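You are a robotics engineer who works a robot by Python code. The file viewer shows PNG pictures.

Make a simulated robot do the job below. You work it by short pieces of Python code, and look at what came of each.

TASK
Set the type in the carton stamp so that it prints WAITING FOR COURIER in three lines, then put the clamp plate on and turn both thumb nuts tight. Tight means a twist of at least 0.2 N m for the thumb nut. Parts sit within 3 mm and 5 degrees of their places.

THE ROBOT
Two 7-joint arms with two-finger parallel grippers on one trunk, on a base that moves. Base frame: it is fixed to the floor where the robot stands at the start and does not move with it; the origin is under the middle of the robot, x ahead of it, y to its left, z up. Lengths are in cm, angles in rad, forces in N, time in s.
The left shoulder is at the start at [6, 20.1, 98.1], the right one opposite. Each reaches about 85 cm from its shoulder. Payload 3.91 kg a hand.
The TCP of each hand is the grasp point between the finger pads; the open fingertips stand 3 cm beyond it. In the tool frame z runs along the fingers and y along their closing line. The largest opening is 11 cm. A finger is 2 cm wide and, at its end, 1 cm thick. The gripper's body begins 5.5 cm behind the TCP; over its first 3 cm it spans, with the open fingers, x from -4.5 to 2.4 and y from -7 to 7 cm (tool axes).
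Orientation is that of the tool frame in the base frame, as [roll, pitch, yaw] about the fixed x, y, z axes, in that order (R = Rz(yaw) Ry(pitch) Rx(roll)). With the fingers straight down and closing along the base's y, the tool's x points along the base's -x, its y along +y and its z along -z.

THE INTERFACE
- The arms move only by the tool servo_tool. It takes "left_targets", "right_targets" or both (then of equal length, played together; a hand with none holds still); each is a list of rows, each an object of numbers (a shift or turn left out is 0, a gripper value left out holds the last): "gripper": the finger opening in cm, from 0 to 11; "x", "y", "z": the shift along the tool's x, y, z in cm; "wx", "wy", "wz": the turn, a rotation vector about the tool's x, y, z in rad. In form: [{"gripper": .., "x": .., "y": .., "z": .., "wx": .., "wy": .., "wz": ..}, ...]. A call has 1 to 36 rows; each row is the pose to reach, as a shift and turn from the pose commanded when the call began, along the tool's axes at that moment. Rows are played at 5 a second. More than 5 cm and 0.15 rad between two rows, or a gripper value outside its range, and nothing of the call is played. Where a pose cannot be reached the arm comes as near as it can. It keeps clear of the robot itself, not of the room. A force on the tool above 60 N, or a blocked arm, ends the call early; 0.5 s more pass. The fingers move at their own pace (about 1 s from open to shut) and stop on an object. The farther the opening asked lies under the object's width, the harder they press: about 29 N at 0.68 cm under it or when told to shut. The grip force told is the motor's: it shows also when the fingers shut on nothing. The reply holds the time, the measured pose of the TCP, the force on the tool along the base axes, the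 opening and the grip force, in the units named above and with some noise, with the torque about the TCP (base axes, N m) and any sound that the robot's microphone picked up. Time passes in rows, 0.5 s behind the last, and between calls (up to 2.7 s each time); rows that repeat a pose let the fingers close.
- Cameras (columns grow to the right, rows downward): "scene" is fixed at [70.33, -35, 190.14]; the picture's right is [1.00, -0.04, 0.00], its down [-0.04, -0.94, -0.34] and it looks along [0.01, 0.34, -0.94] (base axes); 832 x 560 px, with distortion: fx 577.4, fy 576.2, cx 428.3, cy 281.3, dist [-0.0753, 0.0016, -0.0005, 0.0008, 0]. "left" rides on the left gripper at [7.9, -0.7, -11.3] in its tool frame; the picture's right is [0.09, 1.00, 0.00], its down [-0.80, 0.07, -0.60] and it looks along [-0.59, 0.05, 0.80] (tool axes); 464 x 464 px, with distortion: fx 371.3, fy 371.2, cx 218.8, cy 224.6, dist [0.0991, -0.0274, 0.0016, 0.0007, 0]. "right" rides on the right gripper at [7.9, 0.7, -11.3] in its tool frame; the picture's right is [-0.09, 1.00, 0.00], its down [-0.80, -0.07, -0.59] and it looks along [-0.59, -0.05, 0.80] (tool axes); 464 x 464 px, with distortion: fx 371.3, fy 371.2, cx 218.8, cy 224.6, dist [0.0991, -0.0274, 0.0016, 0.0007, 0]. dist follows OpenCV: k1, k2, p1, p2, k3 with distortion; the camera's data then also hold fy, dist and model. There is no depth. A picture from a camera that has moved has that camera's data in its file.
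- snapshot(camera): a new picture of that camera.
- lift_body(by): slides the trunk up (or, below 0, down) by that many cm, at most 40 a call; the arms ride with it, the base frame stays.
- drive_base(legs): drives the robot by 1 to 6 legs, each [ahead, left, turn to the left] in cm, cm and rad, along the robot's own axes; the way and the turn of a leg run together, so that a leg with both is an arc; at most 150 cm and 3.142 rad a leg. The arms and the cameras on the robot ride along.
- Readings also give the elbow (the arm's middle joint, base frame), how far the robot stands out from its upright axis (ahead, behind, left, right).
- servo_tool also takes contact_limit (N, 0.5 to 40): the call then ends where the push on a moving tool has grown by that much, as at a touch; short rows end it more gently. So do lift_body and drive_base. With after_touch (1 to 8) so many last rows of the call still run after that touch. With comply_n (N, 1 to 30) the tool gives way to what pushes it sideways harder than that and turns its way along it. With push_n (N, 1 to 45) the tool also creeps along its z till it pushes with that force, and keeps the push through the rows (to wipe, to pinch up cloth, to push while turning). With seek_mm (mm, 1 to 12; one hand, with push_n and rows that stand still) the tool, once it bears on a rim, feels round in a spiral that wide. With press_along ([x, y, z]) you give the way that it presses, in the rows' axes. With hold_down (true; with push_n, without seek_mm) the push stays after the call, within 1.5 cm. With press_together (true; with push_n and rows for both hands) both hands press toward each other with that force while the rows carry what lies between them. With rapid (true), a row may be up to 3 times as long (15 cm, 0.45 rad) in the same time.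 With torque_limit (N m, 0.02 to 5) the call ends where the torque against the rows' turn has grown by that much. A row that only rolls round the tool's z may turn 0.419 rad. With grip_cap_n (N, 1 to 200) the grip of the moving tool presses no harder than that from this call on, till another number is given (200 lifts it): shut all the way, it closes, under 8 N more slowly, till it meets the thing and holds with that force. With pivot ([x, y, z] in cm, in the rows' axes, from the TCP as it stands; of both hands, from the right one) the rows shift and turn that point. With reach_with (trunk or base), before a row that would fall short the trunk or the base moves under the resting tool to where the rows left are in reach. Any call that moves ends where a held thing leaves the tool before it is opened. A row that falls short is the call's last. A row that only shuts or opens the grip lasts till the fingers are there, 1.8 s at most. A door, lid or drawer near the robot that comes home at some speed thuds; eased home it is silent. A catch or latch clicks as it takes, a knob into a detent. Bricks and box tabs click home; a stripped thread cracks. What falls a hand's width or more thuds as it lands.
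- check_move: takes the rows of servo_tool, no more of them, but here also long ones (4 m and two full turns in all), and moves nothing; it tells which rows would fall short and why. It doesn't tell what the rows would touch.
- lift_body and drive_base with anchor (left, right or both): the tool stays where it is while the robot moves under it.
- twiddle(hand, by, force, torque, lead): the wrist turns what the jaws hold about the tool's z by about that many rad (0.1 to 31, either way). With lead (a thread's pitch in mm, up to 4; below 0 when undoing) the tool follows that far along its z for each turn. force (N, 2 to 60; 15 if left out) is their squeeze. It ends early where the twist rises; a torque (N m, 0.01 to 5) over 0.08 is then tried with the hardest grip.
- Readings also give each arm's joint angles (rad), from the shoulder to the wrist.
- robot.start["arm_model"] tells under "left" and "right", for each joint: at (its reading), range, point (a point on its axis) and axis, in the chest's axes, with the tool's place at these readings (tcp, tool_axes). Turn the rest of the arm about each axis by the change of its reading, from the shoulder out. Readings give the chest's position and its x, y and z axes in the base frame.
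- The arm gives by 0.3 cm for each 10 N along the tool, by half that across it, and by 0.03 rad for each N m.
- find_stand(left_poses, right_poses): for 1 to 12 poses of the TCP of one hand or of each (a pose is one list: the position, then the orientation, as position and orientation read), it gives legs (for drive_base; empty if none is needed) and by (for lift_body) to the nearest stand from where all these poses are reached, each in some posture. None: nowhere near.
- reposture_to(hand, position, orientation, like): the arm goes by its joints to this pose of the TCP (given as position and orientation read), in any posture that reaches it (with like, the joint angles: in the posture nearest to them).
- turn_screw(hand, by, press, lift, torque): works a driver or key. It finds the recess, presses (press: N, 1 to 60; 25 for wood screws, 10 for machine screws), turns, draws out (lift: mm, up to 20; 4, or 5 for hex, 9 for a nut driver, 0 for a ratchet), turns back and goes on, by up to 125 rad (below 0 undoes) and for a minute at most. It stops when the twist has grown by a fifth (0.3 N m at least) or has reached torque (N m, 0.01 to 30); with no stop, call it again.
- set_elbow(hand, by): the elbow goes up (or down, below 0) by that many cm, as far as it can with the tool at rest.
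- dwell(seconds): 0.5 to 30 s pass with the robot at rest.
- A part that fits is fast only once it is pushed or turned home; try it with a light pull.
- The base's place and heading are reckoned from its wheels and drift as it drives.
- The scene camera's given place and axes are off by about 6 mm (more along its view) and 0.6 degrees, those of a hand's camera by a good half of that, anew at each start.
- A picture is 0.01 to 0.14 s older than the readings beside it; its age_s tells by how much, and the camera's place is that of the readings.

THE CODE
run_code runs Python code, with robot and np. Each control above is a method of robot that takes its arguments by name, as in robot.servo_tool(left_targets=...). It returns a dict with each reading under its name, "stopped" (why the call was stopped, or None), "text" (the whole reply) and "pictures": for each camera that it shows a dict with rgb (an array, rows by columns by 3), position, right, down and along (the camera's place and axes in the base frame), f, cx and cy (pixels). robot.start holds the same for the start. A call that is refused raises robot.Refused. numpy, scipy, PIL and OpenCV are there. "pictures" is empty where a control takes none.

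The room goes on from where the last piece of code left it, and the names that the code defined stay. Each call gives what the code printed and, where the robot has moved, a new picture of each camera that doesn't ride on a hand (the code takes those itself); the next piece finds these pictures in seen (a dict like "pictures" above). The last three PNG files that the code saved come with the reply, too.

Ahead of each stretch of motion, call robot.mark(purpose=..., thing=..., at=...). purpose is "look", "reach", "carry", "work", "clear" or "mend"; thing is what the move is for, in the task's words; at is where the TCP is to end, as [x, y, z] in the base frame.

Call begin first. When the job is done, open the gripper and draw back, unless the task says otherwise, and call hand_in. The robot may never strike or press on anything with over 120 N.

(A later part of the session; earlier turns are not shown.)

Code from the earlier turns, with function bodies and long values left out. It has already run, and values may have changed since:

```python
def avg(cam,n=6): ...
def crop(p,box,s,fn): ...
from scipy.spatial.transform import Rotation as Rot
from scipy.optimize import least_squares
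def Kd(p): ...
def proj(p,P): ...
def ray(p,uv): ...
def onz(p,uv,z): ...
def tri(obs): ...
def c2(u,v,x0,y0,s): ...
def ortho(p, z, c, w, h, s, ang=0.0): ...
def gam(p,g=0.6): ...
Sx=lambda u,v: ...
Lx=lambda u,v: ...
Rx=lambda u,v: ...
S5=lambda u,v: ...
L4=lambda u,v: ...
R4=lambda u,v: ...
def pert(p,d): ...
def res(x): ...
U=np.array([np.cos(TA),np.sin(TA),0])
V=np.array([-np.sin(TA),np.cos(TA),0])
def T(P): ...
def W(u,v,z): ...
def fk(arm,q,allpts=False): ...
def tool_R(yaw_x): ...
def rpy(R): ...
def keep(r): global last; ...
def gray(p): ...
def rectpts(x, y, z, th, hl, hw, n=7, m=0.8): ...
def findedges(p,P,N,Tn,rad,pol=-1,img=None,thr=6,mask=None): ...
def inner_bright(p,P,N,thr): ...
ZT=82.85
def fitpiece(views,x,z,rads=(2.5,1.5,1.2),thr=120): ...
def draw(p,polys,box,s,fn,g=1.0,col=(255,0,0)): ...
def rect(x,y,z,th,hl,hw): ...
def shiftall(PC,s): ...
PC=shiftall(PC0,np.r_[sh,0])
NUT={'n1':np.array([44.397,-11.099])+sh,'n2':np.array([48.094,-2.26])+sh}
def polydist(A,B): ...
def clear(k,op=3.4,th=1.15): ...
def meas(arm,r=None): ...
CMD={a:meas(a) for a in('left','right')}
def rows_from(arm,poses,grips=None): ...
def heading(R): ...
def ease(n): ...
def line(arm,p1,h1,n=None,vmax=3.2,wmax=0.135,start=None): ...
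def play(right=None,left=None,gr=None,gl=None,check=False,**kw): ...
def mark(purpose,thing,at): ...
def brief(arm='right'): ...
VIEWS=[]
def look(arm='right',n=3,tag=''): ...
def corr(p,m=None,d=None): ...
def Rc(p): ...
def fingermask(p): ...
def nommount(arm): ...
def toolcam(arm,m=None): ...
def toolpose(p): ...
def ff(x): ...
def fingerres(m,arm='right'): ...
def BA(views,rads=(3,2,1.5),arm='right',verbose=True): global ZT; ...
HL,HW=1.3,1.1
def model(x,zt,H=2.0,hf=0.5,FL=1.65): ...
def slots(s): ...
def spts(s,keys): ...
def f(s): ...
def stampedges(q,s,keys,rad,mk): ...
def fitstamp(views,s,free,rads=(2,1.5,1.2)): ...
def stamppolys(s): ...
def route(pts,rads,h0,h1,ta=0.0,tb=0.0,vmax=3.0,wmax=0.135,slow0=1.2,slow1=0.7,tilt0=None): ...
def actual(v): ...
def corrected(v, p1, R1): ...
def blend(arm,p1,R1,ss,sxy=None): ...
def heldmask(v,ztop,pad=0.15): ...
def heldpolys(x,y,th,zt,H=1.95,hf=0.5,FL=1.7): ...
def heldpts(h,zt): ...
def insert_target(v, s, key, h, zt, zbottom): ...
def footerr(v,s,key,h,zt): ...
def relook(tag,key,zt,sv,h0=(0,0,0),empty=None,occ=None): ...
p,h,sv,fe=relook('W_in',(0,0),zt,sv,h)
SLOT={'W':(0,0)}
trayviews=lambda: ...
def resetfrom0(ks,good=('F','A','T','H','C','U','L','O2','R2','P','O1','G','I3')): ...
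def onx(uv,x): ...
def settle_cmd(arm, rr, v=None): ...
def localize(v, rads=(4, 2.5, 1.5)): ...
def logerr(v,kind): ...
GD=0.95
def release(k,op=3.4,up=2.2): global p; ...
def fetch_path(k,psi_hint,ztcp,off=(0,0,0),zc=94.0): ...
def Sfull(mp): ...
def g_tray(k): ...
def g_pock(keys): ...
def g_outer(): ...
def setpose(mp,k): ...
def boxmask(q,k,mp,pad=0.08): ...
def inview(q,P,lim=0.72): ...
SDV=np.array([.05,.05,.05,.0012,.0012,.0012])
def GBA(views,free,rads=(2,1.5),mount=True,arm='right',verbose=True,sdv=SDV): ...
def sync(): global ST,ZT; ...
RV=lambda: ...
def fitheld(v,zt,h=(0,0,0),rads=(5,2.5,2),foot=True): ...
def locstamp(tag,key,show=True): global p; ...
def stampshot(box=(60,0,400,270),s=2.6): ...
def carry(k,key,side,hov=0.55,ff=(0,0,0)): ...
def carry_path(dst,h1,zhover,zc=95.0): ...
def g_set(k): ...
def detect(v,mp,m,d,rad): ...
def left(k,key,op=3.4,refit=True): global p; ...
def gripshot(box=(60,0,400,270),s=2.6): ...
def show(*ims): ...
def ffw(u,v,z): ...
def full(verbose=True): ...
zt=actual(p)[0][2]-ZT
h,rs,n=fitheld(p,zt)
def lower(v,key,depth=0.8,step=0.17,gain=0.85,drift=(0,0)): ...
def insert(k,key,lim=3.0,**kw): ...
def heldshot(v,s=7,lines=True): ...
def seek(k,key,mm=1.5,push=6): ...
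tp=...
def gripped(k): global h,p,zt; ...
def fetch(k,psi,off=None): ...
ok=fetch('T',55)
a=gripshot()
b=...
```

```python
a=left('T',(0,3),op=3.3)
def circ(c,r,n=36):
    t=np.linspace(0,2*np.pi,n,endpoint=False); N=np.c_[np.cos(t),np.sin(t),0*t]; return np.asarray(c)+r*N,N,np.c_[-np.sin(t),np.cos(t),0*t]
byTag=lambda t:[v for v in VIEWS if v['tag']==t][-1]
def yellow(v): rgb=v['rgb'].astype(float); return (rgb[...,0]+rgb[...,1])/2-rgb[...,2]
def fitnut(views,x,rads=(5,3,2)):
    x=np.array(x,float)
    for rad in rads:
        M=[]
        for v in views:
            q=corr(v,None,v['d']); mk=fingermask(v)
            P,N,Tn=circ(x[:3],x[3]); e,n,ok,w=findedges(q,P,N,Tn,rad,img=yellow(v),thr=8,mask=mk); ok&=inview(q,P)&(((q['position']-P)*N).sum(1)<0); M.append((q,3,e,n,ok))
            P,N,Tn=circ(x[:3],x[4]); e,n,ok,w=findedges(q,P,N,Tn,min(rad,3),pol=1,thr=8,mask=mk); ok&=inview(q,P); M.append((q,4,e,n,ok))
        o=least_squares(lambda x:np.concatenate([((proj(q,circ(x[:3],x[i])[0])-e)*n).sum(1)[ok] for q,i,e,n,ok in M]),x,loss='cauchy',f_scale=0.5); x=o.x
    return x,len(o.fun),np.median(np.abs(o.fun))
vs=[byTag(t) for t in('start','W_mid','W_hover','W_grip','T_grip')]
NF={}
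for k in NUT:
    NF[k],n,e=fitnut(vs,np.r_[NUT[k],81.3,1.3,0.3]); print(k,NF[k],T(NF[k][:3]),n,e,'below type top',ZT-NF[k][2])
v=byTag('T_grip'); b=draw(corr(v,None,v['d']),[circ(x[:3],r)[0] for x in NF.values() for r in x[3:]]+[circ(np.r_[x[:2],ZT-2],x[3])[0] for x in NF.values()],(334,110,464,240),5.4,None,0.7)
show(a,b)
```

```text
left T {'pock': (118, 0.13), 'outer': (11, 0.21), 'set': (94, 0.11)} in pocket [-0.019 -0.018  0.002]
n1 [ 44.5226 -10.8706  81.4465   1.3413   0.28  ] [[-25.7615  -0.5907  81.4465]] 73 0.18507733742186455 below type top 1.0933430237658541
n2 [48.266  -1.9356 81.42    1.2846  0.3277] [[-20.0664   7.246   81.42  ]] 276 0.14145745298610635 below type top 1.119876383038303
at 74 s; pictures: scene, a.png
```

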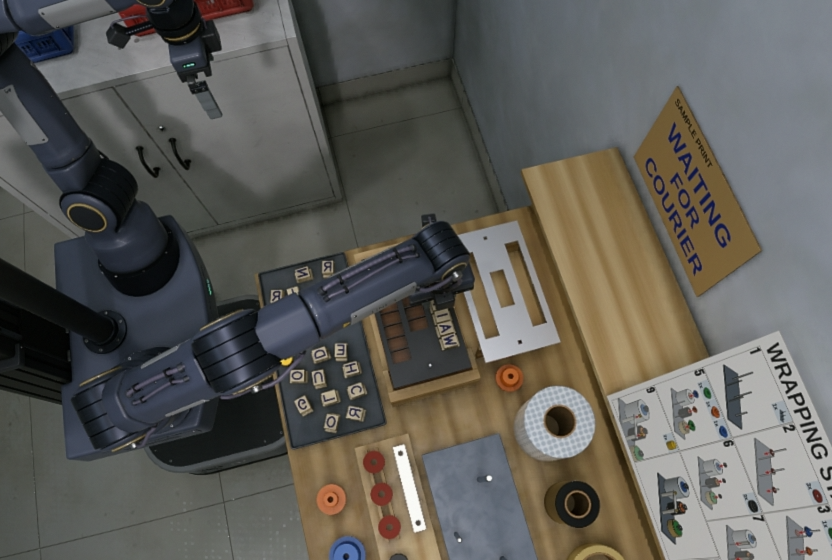

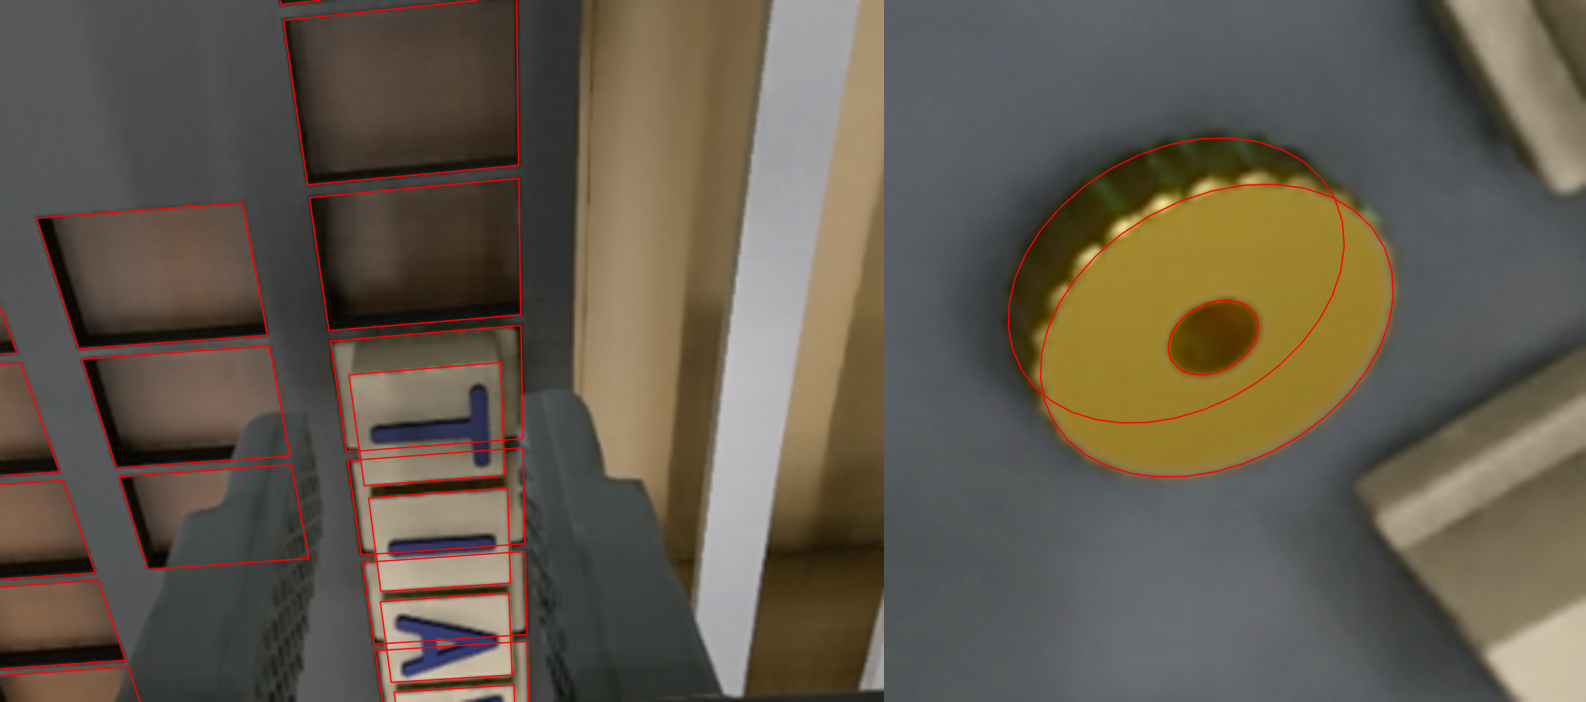

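```python
def place(k,key,side,hov=0.45,ff=(-0.02,-0.13,0.0)):
    fe=carry(k,key,side,hov=hov,ff=ff)
    if max(abs(fe[0]),abs(fe[1]))>0.25 or abs(fe[3])>0.03: print('LARGE ERROR'); return False
    fe=insert(k,key,lim=4.0,gain=0.85,drift=(0,0.035 if side>0 else 0.0))
    for i in range(2):
        if fe[2]<-0.48: break
        if max(abs(fe[0]),abs(fe[1]))>0.2: break
        fe=insert(k,key,lim=5.0,gain=1.0)
    return fe[2]<-0.48
ok=fetch('I2',-88,off=ffw(-0.0,-0.08,-0.13)); a=gripshot(); b=a*0
if ok:
    ok=place('I2',(0,4),-1); b=stampshot()
    if ok: b=left('I2',(0,4),op=3.3)
print(ok); show(a,b)
```

```text
right t 78.0 T [-24.27   6.75  84.52] psi -88.0 err [-0.02 -0.22 -0.2 ] [-0.0032 -0.0035  0.0044] F [0.7, -0.1, 1.8] grip 2.5 29.4 q [-0.492, 0.492, 0.017, 2.161, -0.49, 0.726, 2.457] stopped None
  track grip [-0.156 -0.225 -0.059 -0.003 -0.003  0.005]
  grip I2 {'top': (49, 0.45)} d [ 0.117  0.135  0.042  0.001 -0.     0.001] zs [2.121 1.98  2.16 ] sz 0.034 zt 2.106 held [0.138 0.    0.   ] [-0.004  0.004 -0.006]
right t 81.9 T [ 5.18  2.67 92.17] psi -89.6 err [ 0.09 -0.11  0.1 ] [-0.0076 -0.0025  0.0009] F [-0.2, -0.6, -0.5] grip 2.5 28.7 q [-0.237, 0.97, 0.0, 0.873, -0.353, 1.395, 1.883] stopped None
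  I2_over d [ 0.039 -0.081  0.015  0.     0.    -0.   ] {'pock': (94, 0.12), 'outer': (10, 0.13), 'set': (26, 0.15)} foot [0.158 0.064 0.573 0.004] tilt [-0.0044 -0.0006]
  track over [ 0.141 -0.047  0.123 -0.004  0.     0.004]
   stopped in row 5 (righ [0.1, 0.5, -0.3] [-0.01, -0.01, 0.02] shift [-0.135 -0.055]
  I2_in d [-0.025 -0.071  0.046 -0.001  0.    -0.   ] {'pock': (92, 0.11), 'outer': (10, 0.13), 'set': (23, 0.22)} foot [-0.143 -0.099  0.179  0.004] tilt [-0.0036 -0.0026]
  track in [-0.034 -0.157 -0.016 -0.004 -0.002  0.004]
   stopped in row 7 (righ [0.0, -0.3, 0.4] [0.0, 0.02, 0.04] shift [0.143 0.099]
  I2_in d [ 0.141  0.002 -0.03   0.001 -0.     0.001] {'pock': (79, 0.14), 'outer': (9, 0.13), 'set': (15, 0.3)} foot [-0.012  0.016 -0.506  0.004] tilt [-0.005  -0.0021]
  track in [-0.043 -0.136 -0.028 -0.005 -0.001  0.004]
  left I2 {'pock': (91, 0.1), 'outer': (9, 0.08), 'set': (107, 0.12)} in pocket [0.034 0.002 0.003]
True
at 87 s; pictures: scene, a.png
```

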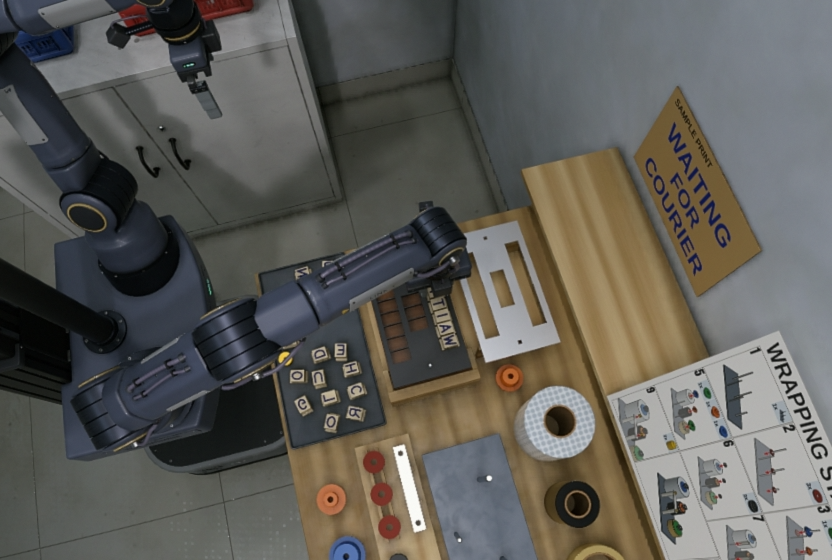

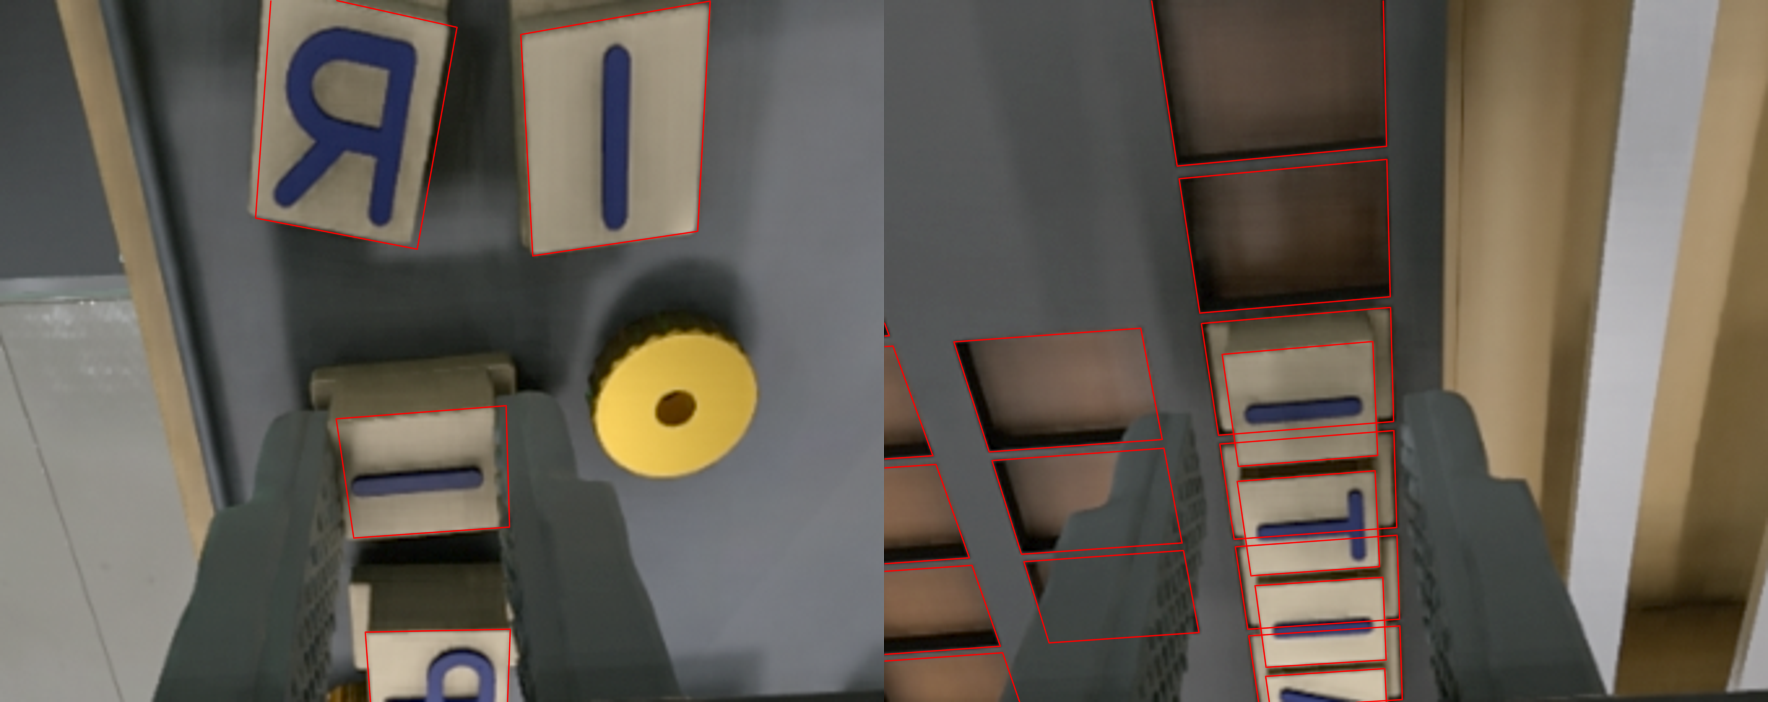

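```python
def foottrack(v,h_=None,zt_=None):
    b=np.array([0,0,4.0]); tp,tR=actual(v); e=tp+tR@b-(v['cmd'][0]+v['cmd'][1]@b); return np.array([e@U,e@V])
for v in RV():
    if '_in' in v['tag'] or 'over' in v['tag']: print(v['tag'],foottrack(v).round(3))
EIN=[(-1,foottrack(v)) for v in RV() if v['tag'] in('T_in','I2_in')]
def epred(side):
    w=np.array([(1.0 if s==side else 0.35)*0.75**(len(EIN)-1-i) for i,(s,e) in enumerate(EIN)]); return w@np.array([e for s,e in EIN])/w.sum()
print(epred(-1))
def carry_path(dst,h1,zhover,zc=95.0):
    p0,R0_=CMD['right']; h0=heading(R0_)
    a=np.r_[p0[:2],zc+0.4]; b=np.r_[dst[:2],zc+0.4]; c=np.r_[dst[:2],zhover+0.2]
    gap=-9.5-T(p0)[0,0]
    rr=route([p0,a,b,c],[(min(8.0,2.5+0.6*gap),min(8,2+gap)),(4.0,zc+0.4-zhover-1.5)],h0,h1,ta=2.8,tb=1.7,slow1=0.45)
    return rr+[(np.r_[dst[:2],zhover],rr[-1][1])]
def place(k,key,side,hov=0.5):
    e0=epred(side); fe=carry(k,key,side,hov=hov,ff=(e0[0],e0[1],0.0))
    if max(abs(fe[0]),abs(fe[1]))>0.3 or abs(fe[3])>0.03: print('LARGE ERROR'); return False
    fe=insert(k,key,lim=4.0,gain=0.45 if any(s==side for s,e in EIN) else 0.7); EIN.append((side,foottrack(p)))
    for i in range(2):
        if fe[2]<-0.45 or max(abs(fe[0]),abs(fe[1]))>0.2: break
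        fe=insert(k,key,lim=5.0,gain=1.0); EIN.append((side,foottrack(p)))
    print('  foottrack',EIN[-1][1].round(3),'pred',e0.round(3)); return fe[2]<-0.45
def do(k,psi,key,side,op=3.3,off=None):
    ok=fetch(k,psi,off=ffw(-0.08,-0.13,-0.03) if off is None else off); a=gripshot(); b=a*0
    if ok:
        ok=place(k,key,side); b=stampshot()
        if ok: b=left(k,key,op=op)
    print('DONE' if ok else 'NOT DONE',k); show(a,b); return ok
byTag('I2_grip')['d']*=0
full()
do('N',-88,(0,5),-1)
```

```text
W_hover [0.028 0.02 ]
W_over [-0.13  -0.065]
W_over2 [-0.042 -0.153]
W_in [0.023 0.005]
A_over [-0.097 -0.09 ]
A_in [-0.088 -0.023]
I3_over [-0.039 -0.127]
I3_in [-0.07  -0.057]
I3_in [-0.04  -0.047]
T_over [ 0.064 -0.158]
T_in [ 0.017 -0.174]
I2_over [ 0.142 -0.063]
I2_in [-0.027 -0.173]
I2_in [-0.038 -0.157]
[-0.0212 -0.1664]
mount [ 0.0179  0.1161 -0.0115 -0.0055  0.004   0.0031] [  7.8305   0.7207 -11.3684] zt [82.5299] st [69.8545 -3.9391 87.4967  0.2385] pz [1.4142] fl [ 1.6935 -0.0907] so [ 7.3088 12.8863] {'W': [0.033, 0.017, 0.0], 'A': [-0.003, 0.025, 0.002], 'I3': [0.036, -0.009, -0.003], 'T': [-0.016, -0.03, 0.003], 'I2': [0.039, 0.002, 0.002]}
right t 91.3 T [-19.12  15.56  84.69] psi -88.1 err [-0.15 -0.13  0.08] [-0.0041  0.0036  0.0018] F [0.0, 0.5, 0.6] grip 2.51 28.8 q [-0.623, 0.728, -0.003, 1.836, -0.386, 0.827, 2.459] stopped None
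  track grip [-0.155 -0.1   -0.039 -0.002  0.004  0.004]
  grip N {'top': (37, 0.15)} d [-0.04  -0.059  0.024 -0.    -0.     0.   ] zs [2.041 2.16  2.06 ] sz 0.034 zt 2.062 held [-0.017  0.     0.   ] [-0.006  0.006  0.007]
right t 95.0 T [ 4.88  5.39 91.85] psi -89.6 err [-0.16 -0.16 -0.21] [-0.0055  0.0013 -0.0003] F [0.4, -0.4, 0.3] grip 2.51 29.2 q [-0.274, 1.0, 0.005, 0.855, -0.349, 1.4, 1.923] stopped None
  N_over d [-0.035 -0.039  0.085  0.     0.     0.   ] {'pock': (65, 0.12), 'outer': (9, 0.22), 'set': (21, 0.2)} foot [-0.05  -0.027  0.378  0.002] tilt [-0.0042  0.0021]
  track over [-0.059 -0.178 -0.122 -0.004  0.003  0.002]
   None [0.5, -0.9, 2.8] [-0.04, 0.03, -0.01] shift [0.022 0.012]
  N_in d [ 0.004  0.026 -0.036  0.    -0.    -0.   ] {'pock': (52, 0.11), 'outer': (8, 0.15), 'set': (18, 0.11)} foot [-0.033  0.044 -0.58   0.002] tilt [-0.0044  0.001 ]
  track in [-0.069 -0.118  0.097 -0.004  0.002  0.002]
  foottrack [-0.076 -0.134] pred [-0.021 -0.166]
  left N {'pock': (69, 0.1), 'outer': (7, 0.08), 'set': (83, 0.13)} in pocket [-0.011  0.026 -0.001]
DONE N
at 98 s; pictures: scene, a.png
```

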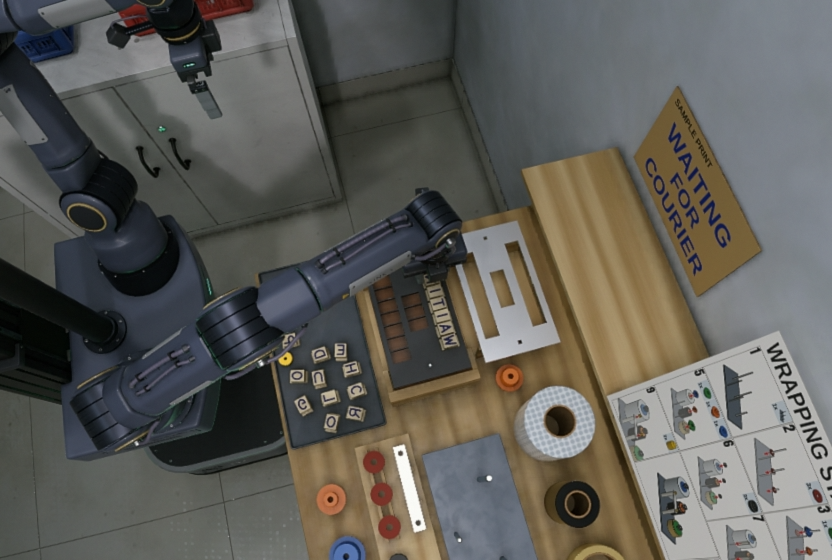

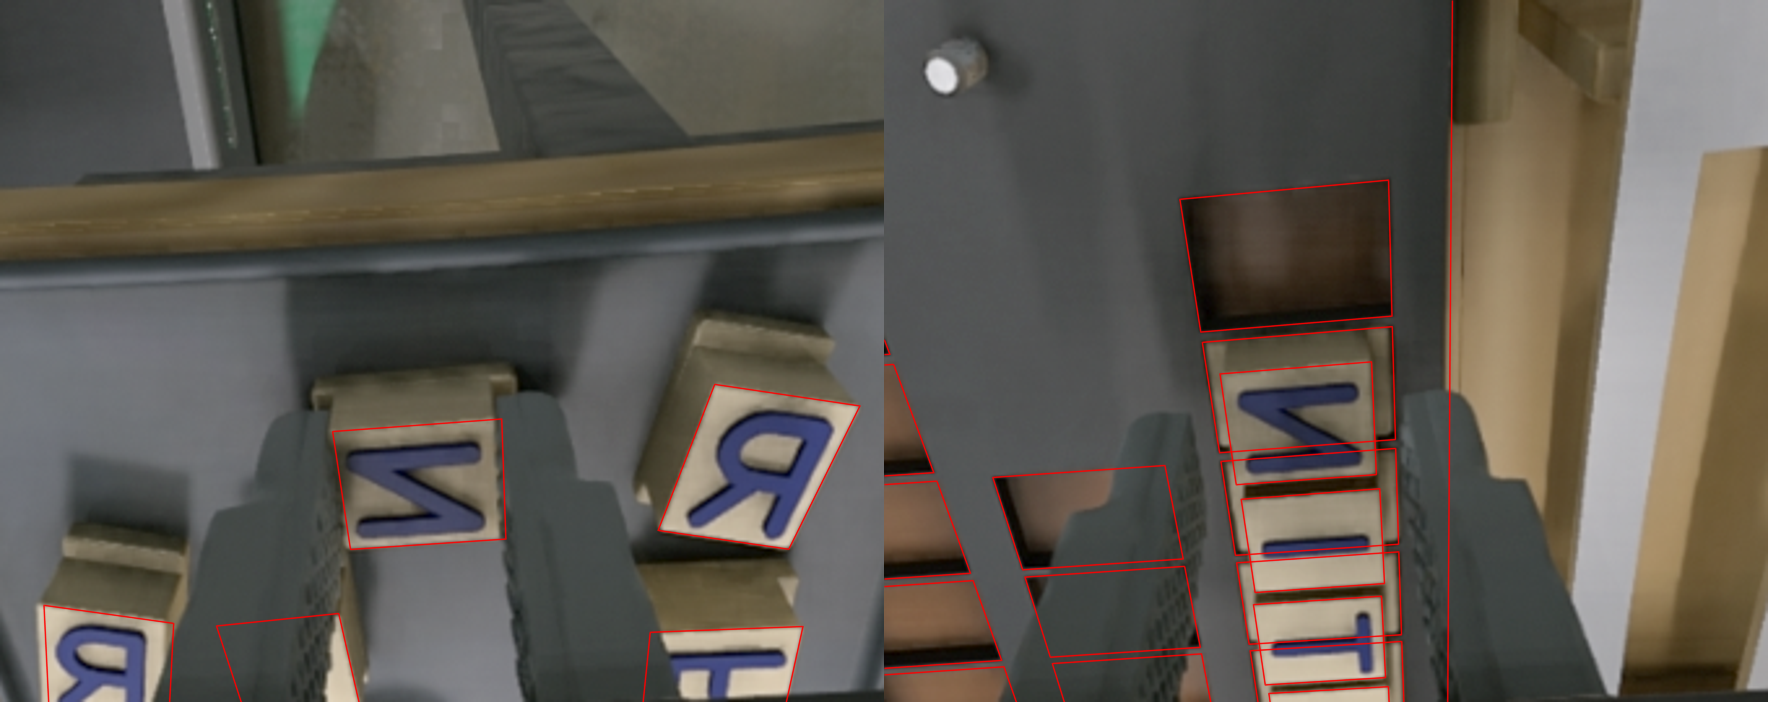

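```python
def g_outer(): return (['st','so'],lambda mp:rectpts(mp['st'][0],mp['st'][1],mp['st'][2],mp['st'][3],mp['so'][0],mp['so'][1],n=60,m=0.98),'outer')
do('G',14,(0,6),+1)
```

```text
right t 103.0 T [-24.14 -10.44  84.62] psi 13.6 err [-0.11 -0.26  0.01] [ 0.0023  0.0012 -0.005 ] F [0.0, 0.4, 0.4] grip 2.5 28.8 q [0.159, 0.253, 0.113, 2.243, -0.59, 0.719, 0.178] stopped None
  track grip [ 0.052 -0.188 -0.161  0.004  0.002 -0.002]
  grip G {'top': (34, 0.16)} d [-0.018 -0.011 -0.021 -0.     0.     0.   ] zs [1.919 2.09  2.06 ] sz 0.033 zt 1.96 held [0.062 0.    0.   ] [-0.004  0.004 -0.011]
right t 107.1 T [ 4.88  7.87 91.87] psi 90.3 err [-0.16 -0.2  -0.09] [-0.0043  0.0006 -0.0007] F [0.6, -0.1, -0.1] grip 2.5 29.3 q [-0.161, 1.061, 0.41, 0.817, -0.682, 1.489, -1.054] stopped None
  G_over d [ 0.149 -0.074 -0.004 -0.     0.    -0.   ] {'pock': (44, 0.15), 'outer': (48, 0.11), 'set': (54, 0.16)} foot [-0.072  0.065  0.479 -0.001] tilt [-0.0068  0.0024]
  track over [-0.098 -0.066 -0.021 -0.006  0.004 -0.001]
   stopped in row 5 (righ [0.1, 0.4, -1.0] [0.04, 0.01, 0.01] shift [ 0.051 -0.045]
  G_in d [-0.013 -0.141  0.059 -0.001  0.     0.   ] {'pock': (44, 0.17), 'outer': (48, 0.09), 'set': (52, 0.16)} foot [ 0.02  -0.035 -0.015  0.   ] tilt [-0.0054  0.0036]
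  track in [-0.054 -0.126  0.019 -0.004  0.005  0.   ]
   stopped in row 6 (righ [0.7, 0.7, -0.2] [0.05, -0.02, -0.01] shift [-0.02   0.035]
  G_in d [ 0.053 -0.009 -0.034 -0.001 -0.    -0.   ] {'pock': (40, 0.1), 'outer': (47, 0.09), 'set': (53, 0.15)} foot [-0.038 -0.039 -0.574  0.   ] tilt [-0.0047  0.0025]
  track in [-0.097 -0.167 -0.009 -0.004  0.004  0.   ]
  foottrack [-0.111 -0.183] pred [-0.041 -0.155]
  left G {'pock': (49, 0.12), 'outer': (57, 0.1), 'set': (65, 0.13)} in pocket [-0.015 -0.023  0.004]
DONE G
at 113 s; pictures: scene, a.png
```

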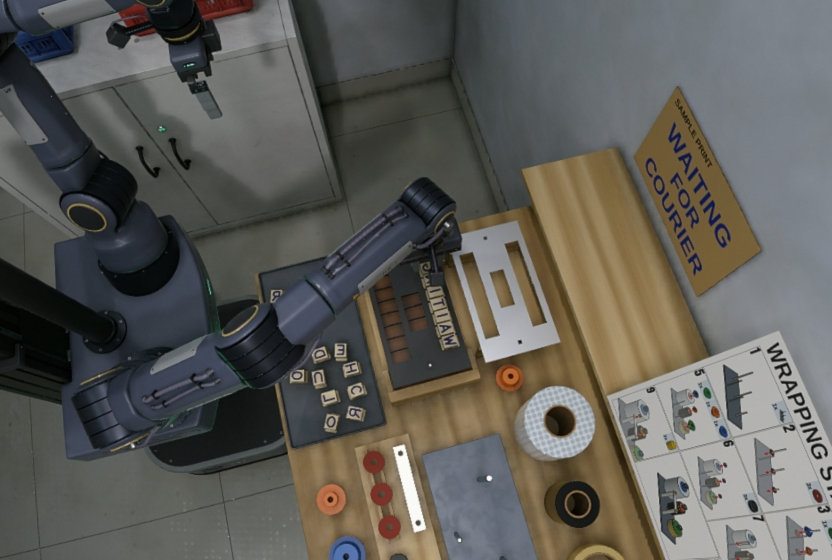

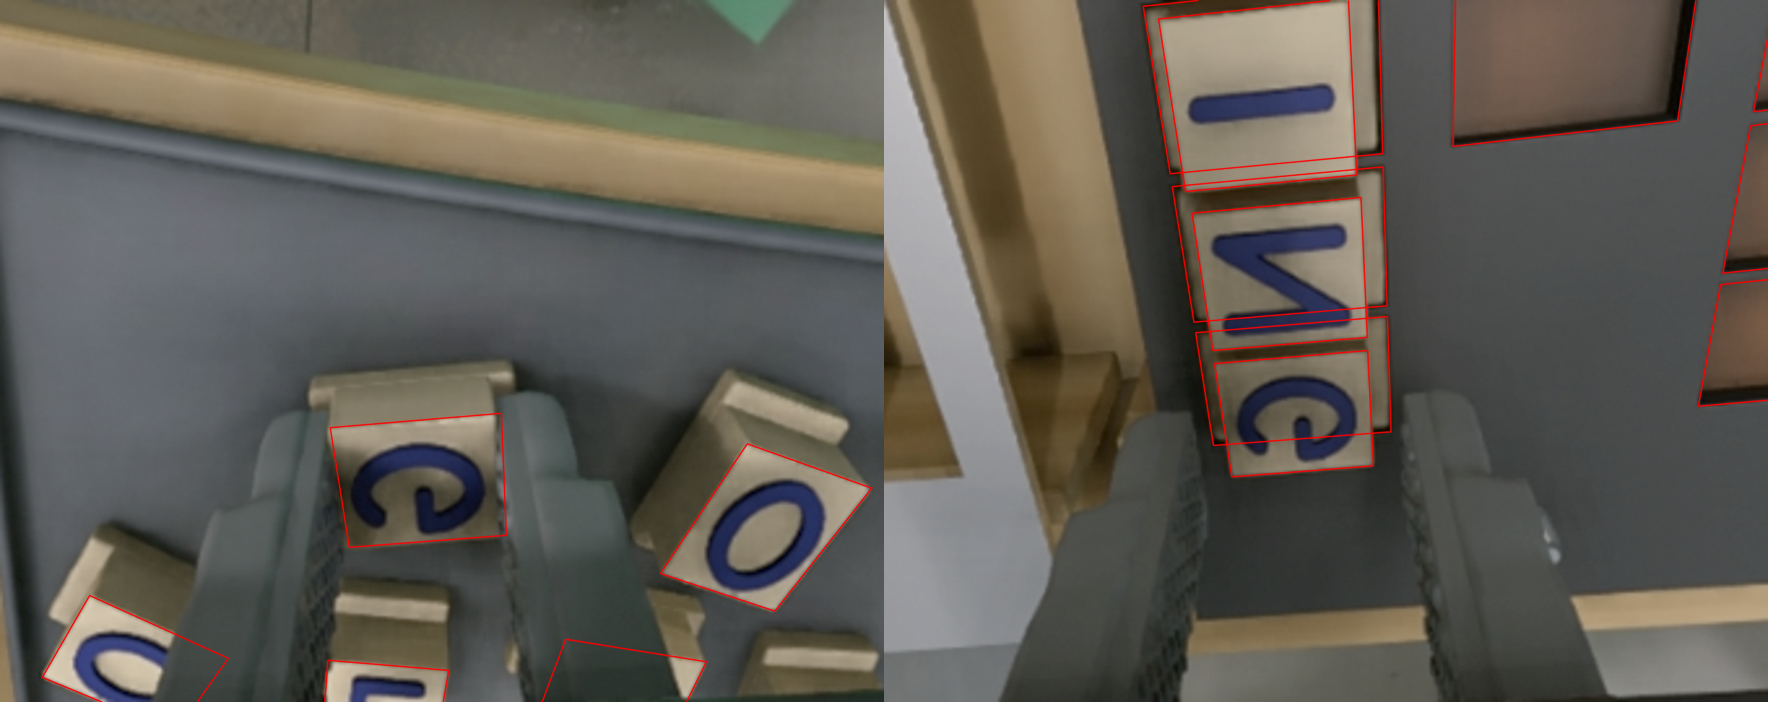

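```python
full()
do('F',90,(1,0),-1,off=ffw(-0.05,-0.15,-0.08))
```

```text
mount [ 0.0106  0.1178 -0.0324 -0.0056  0.0037  0.003 ] [  7.8422   0.7144 -11.3862] zt [82.5505] st [69.8491 -3.9279 87.5109  0.2385] pz [1.4112] fl [ 1.6967 -0.1144] so [ 7.3084 12.886 ] {'W': [0.034, 0.017, 0.001], 'A': [-0.002, 0.026, 0.002], 'I3': [0.036, -0.012, -0.003], 'T': [-0.017, -0.035, 0.002], 'I2': [0.043, -0.011, 0.004], 'N': [-0.014, 0.027, 0.003], 'G': [-0.014, -0.022, 0.004]}
right t 116.3 T [-13.9   11.39  84.67] psi 90.4 err [-0.1  -0.06 -0.01] [-0.0062  0.0001 -0.0005] F [-0.3, 0.0, -0.7] grip 2.5 28.7 q [-0.185, 0.771, 0.4, 1.74, -0.716, 0.997, -0.574] stopped None
  track grip [-0.036  0.064  0.012 -0.006  0.    -0.   ]
  grip F {'top': (46, 0.12)} d [-0.07  -0.081 -0.007 -0.     0.001  0.   ] zs [2.142 2.119 2.11 ] sz 0.032 zt 2.135 held [0.215 0.    0.   ] [-0.008  0.008  0.018]
right t 122.3 T [ 0.39 -2.33 92.14] psi -89.5 err [-0.12 -0.18 -0.01] [ 0.0001 -0.0006  0.0017] F [-0.1, 0.4, -0.4] grip 2.5 29.6 q [-0.295, 0.775, -0.229, 1.199, -0.202, 1.23, 1.765] stopped None
  F_over d [ 0.072 -0.021  0.041  0.001 -0.002 -0.001] {'pock': (70, 0.13), 'outer': (22, 0.15), 'set': (61, 0.16)} foot [-0.085 -0.02   0.505  0.002] tilt [-0.0023 -0.0021]
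  track over [-0.148 -0.167  0.006 -0.003 -0.001  0.002]
   stopped in row 8 (righ [0.2, 1.1, -0.2] [0.0, -0.04, 0.0] shift [0.038 0.009]
  F_in d [-0.015 -0.142 -0.035  0.001 -0.001 -0.002] {'pock': (68, 0.18), 'outer': (28, 0.11), 'set': (62, 0.18)} foot [-0.003 -0.023 -0.56   0.003] tilt [-0.0012 -0.0014]
  track in [-0.102 -0.183 -0.023 -0.002 -0.001  0.003]
  foottrack [-0.097 -0.19 ] pred [-0.056 -0.158]
  left F {'pock': (75, 0.13), 'outer': (19, 0.11), 'set': (79, 0.13)} in pocket [ 0.03  -0.031  0.001]
DONE F
at 126 s; pictures: scene, a.png
```

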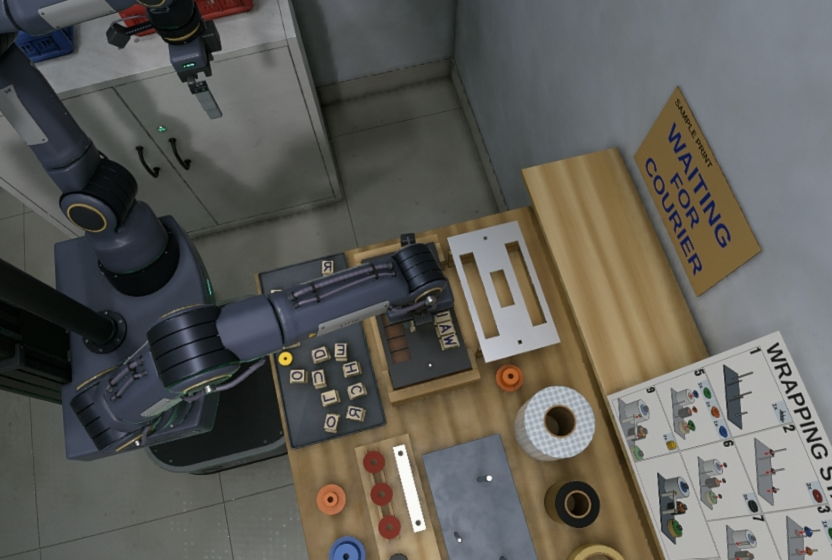

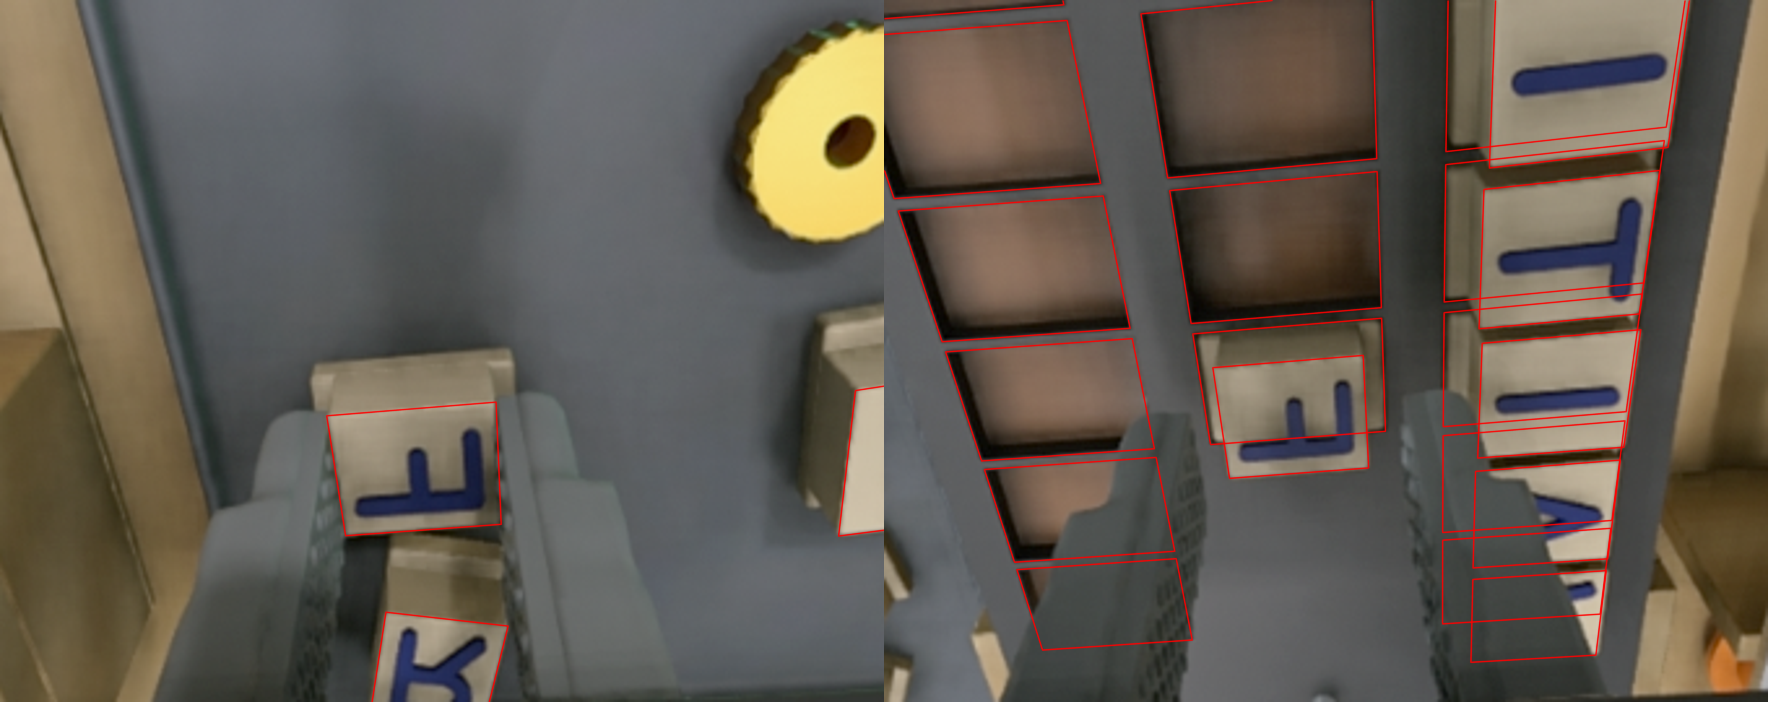

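```python
_fh=fitheld
def fitheld(v,zt,h=(0,0.015,0),**kw): return _fh(v,zt,h,**kw)
NUT={k:NF[k][:2] for k in NF}
for k in list(SLOT): 
    pass
def clear(k,op=3.3,th=1.05,lim=0.8,sh=(0,0)):
    x=PC[k]; e=np.array([np.cos(x[2]),np.sin(x[2])]); f_=np.array([-e[1],e[0]]); out=[]
    for s in(1,-1):
        c=x[:2]+s*e*(op/2+th/2)+sh[0]*e+sh[1]*f_; F=rect(c[0],c[1],0,x[2],th/2,1.0)[:,:2]
        for j,y in PC.items():
            if j!=k and j not in SLOT:
                d=polydist(F,rect(y[0],y[1],0,y[2],HL,HW)[:,:2])
                if d<lim: out.append((s,j,round(float(d),2)))
        for j,y in NUT.items():
            a=np.linspace(0,2*np.pi,16,endpoint=False); d=polydist(F,y+1.3*np.c_[np.cos(a),np.sin(a)])
            if d<lim: out.append((s,j,round(float(d),2)))
    return out
for k in PC:
    if k not in SLOT and k not in 'HDLP': print(k,clear(k))
do('O2',-26,(1,1),+1,off=ffw(-0.05,-0.08,-0.05))
```

```text
R1 []
E [(-1, 'H', 0.03)]
C []
R2 [(1, 'O2', 0.2)]
U [(1, 'L', 0.38), (-1, 'D', 0.48)]
O2 [(1, 'L', 0.57)]
I1 [(-1, 'n2', 0.53)]
R3 []
O1 [(1, 'U', 0.02)]
right t 130.0 T [-19.62 -14.85  84.6 ] psi -24.5 err [-0.15 -0.12 -0.05] [-0.0002 -0.003   0.0015] F [0.6, 0.6, 0.2] grip 2.49 28.8 q [0.003, 0.319, -0.199, 2.065, -0.424, 0.738, 0.552] stopped None
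  track grip [-0.105 -0.092 -0.056 -0.    -0.001  0.004]
  grip O2 {'top': (71, 0.1)} d [ 0.037 -0.066  0.009 -0.    -0.    -0.001] zs [2.044 2.049 2.08 ] sz 0.033 zt 2.049 held [-0.062  0.015  0.   ] [-0.005  0.005 -0.001]
right t 134.6 T [ 0.44  0.35 92.03] psi 90.5 err [-0.11 -0.14 -0.03] [-0.0018 -0.0052  0.0013] F [0.5, 0.1, 0.3] grip 2.49 28.6 q [-0.094, 0.801, 0.223, 1.187, -0.524, 1.3, -1.143] stopped None
  O2_over d [ 0.005  0.045 -0.056  0.002 -0.    -0.002] {'pock': (65, 0.24), 'outer': (14, 0.05), 'set': (82, 0.17)} foot [-0.045  0.1    0.516  0.002] tilt [-0.0041 -0.0039]
  track over [-0.14  -0.049  0.016 -0.005 -0.003  0.002]
   stopped in row 8 (righ [0.1, -2.0, -0.2] [-0.01, 0.0, 0.02] shift [ 0.02  -0.045]
  O2_in d [-0.06   0.083 -0.054  0.002 -0.001 -0.001] {'pock': (63, 0.21), 'outer': (40, 0.31), 'set': (79, 0.3)} foot [ 0.037  0.017 -0.575  0.   ] tilt [-0.0042 -0.006 ]
  track in [-0.088 -0.084 -0.044 -0.006 -0.005  0.   ]
  foottrack [-0.068 -0.106] pred [-0.085 -0.168]
  left O2 {'pock': (63, 0.12), 'outer': (24, 0.07), 'set': (110, 0.1)} in pocket [0.027 0.03  0.002]
DONE O2
at 138 s; pictures: scene, a.png
```

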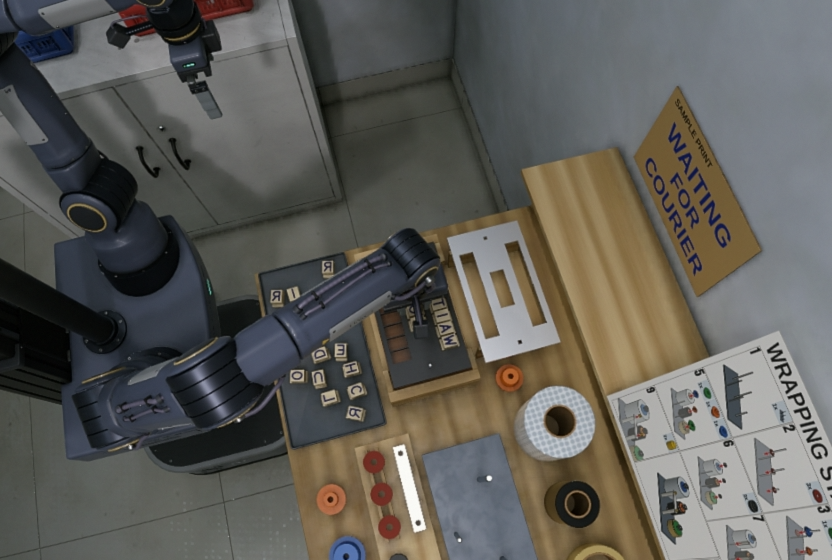

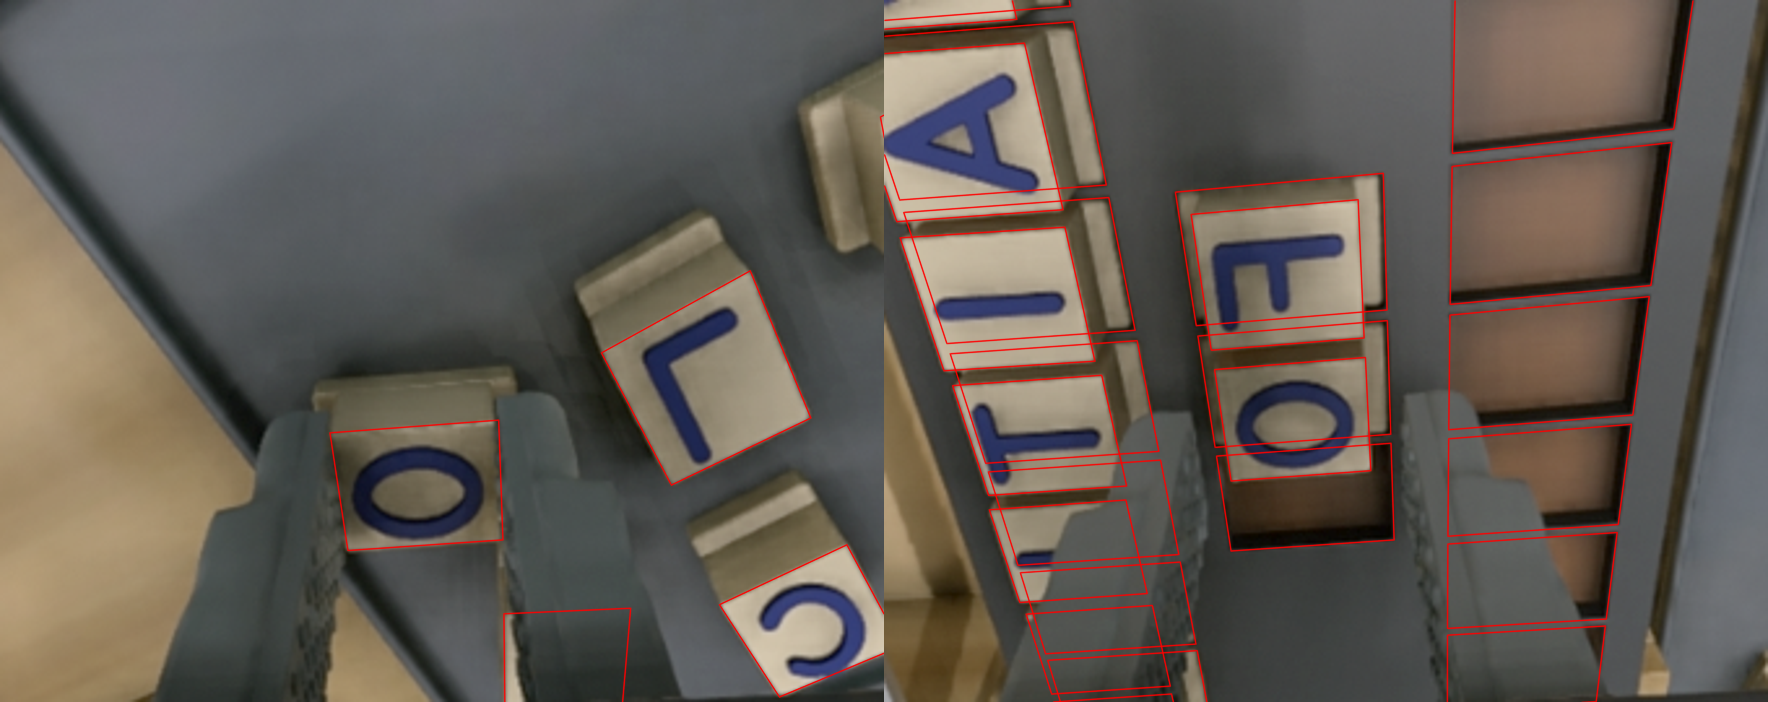

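```python
do('R2',64,(1,2),-1,off=ffw(-0.05,-0.02,-0.05))
```

```text
right t 142.2 T [-15.22 -14.53  84.61] psi 64.2 err [-0.33 -0.26 -0.04] [-0.0024 -0.0062  0.003 ] F [0.2, -0.3, 0.3] grip 2.51 29.5 q [0.18, 0.417, 0.047, 1.915, -0.511, 0.822, -0.901] stopped None
  track grip [-0.251  0.006 -0.032 -0.004 -0.003  0.003]
  grip R2 {'top': (36, 0.16)} d [-0.087  0.144  0.024  0.001  0.001 -0.   ] zs [2.068 2.059 2.08 ] sz 0.037 zt 2.069 held [-0.059  0.015  0.   ] [-0.001  0.001  0.01 ]
right t 147.5 T [ 0.38  2.98 91.95] psi -89.4 err [-0.12 -0.1  -0.13] [ 0.0021 -0.0001  0.0037] F [-0.1, 0.0, -1.0] grip 2.51 28.9 q [-0.417, 0.84, -0.3, 1.164, -0.126, 1.234, 1.812] stopped None
  R2_over d [ 0.006 -0.053 -0.009 -0.    -0.    -0.   ] {'pock': (55, 0.13), 'outer': (30, 0.1), 'set': (78, 0.1)} foot [0.018 0.049 0.388 0.006] tilt [ 0.0042 -0.0002]
  track over [-0.059 -0.128 -0.112  0.004 -0.001  0.006]
   stopped in row 7 (righ [1.8, 0.4, 1.2] [0.06, -0.05, 0.03] shift [-0.008 -0.022]
  R2_in d [ 0.019  0.079 -0.034 -0.     0.     0.001] {'pock': (54, 0.14), 'outer': (38, 0.1), 'set': (81, 0.12)} foot [-0.022 -0.022 -0.595 -0.001] tilt [ 0.0067 -0.0011]
  track in [-0.096 -0.186 -0.005  0.006 -0.003  0.003]
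  foottrack [-0.086 -0.161] pred [-0.072 -0.16 ]
  left R2 {'pock': (58, 0.16), 'outer': (40, 0.11), 'set': (139, 0.1)} in pocket [-0.015 -0.016 -0.005]
DONE R2
at 151 s; pictures: scene, a.png
```

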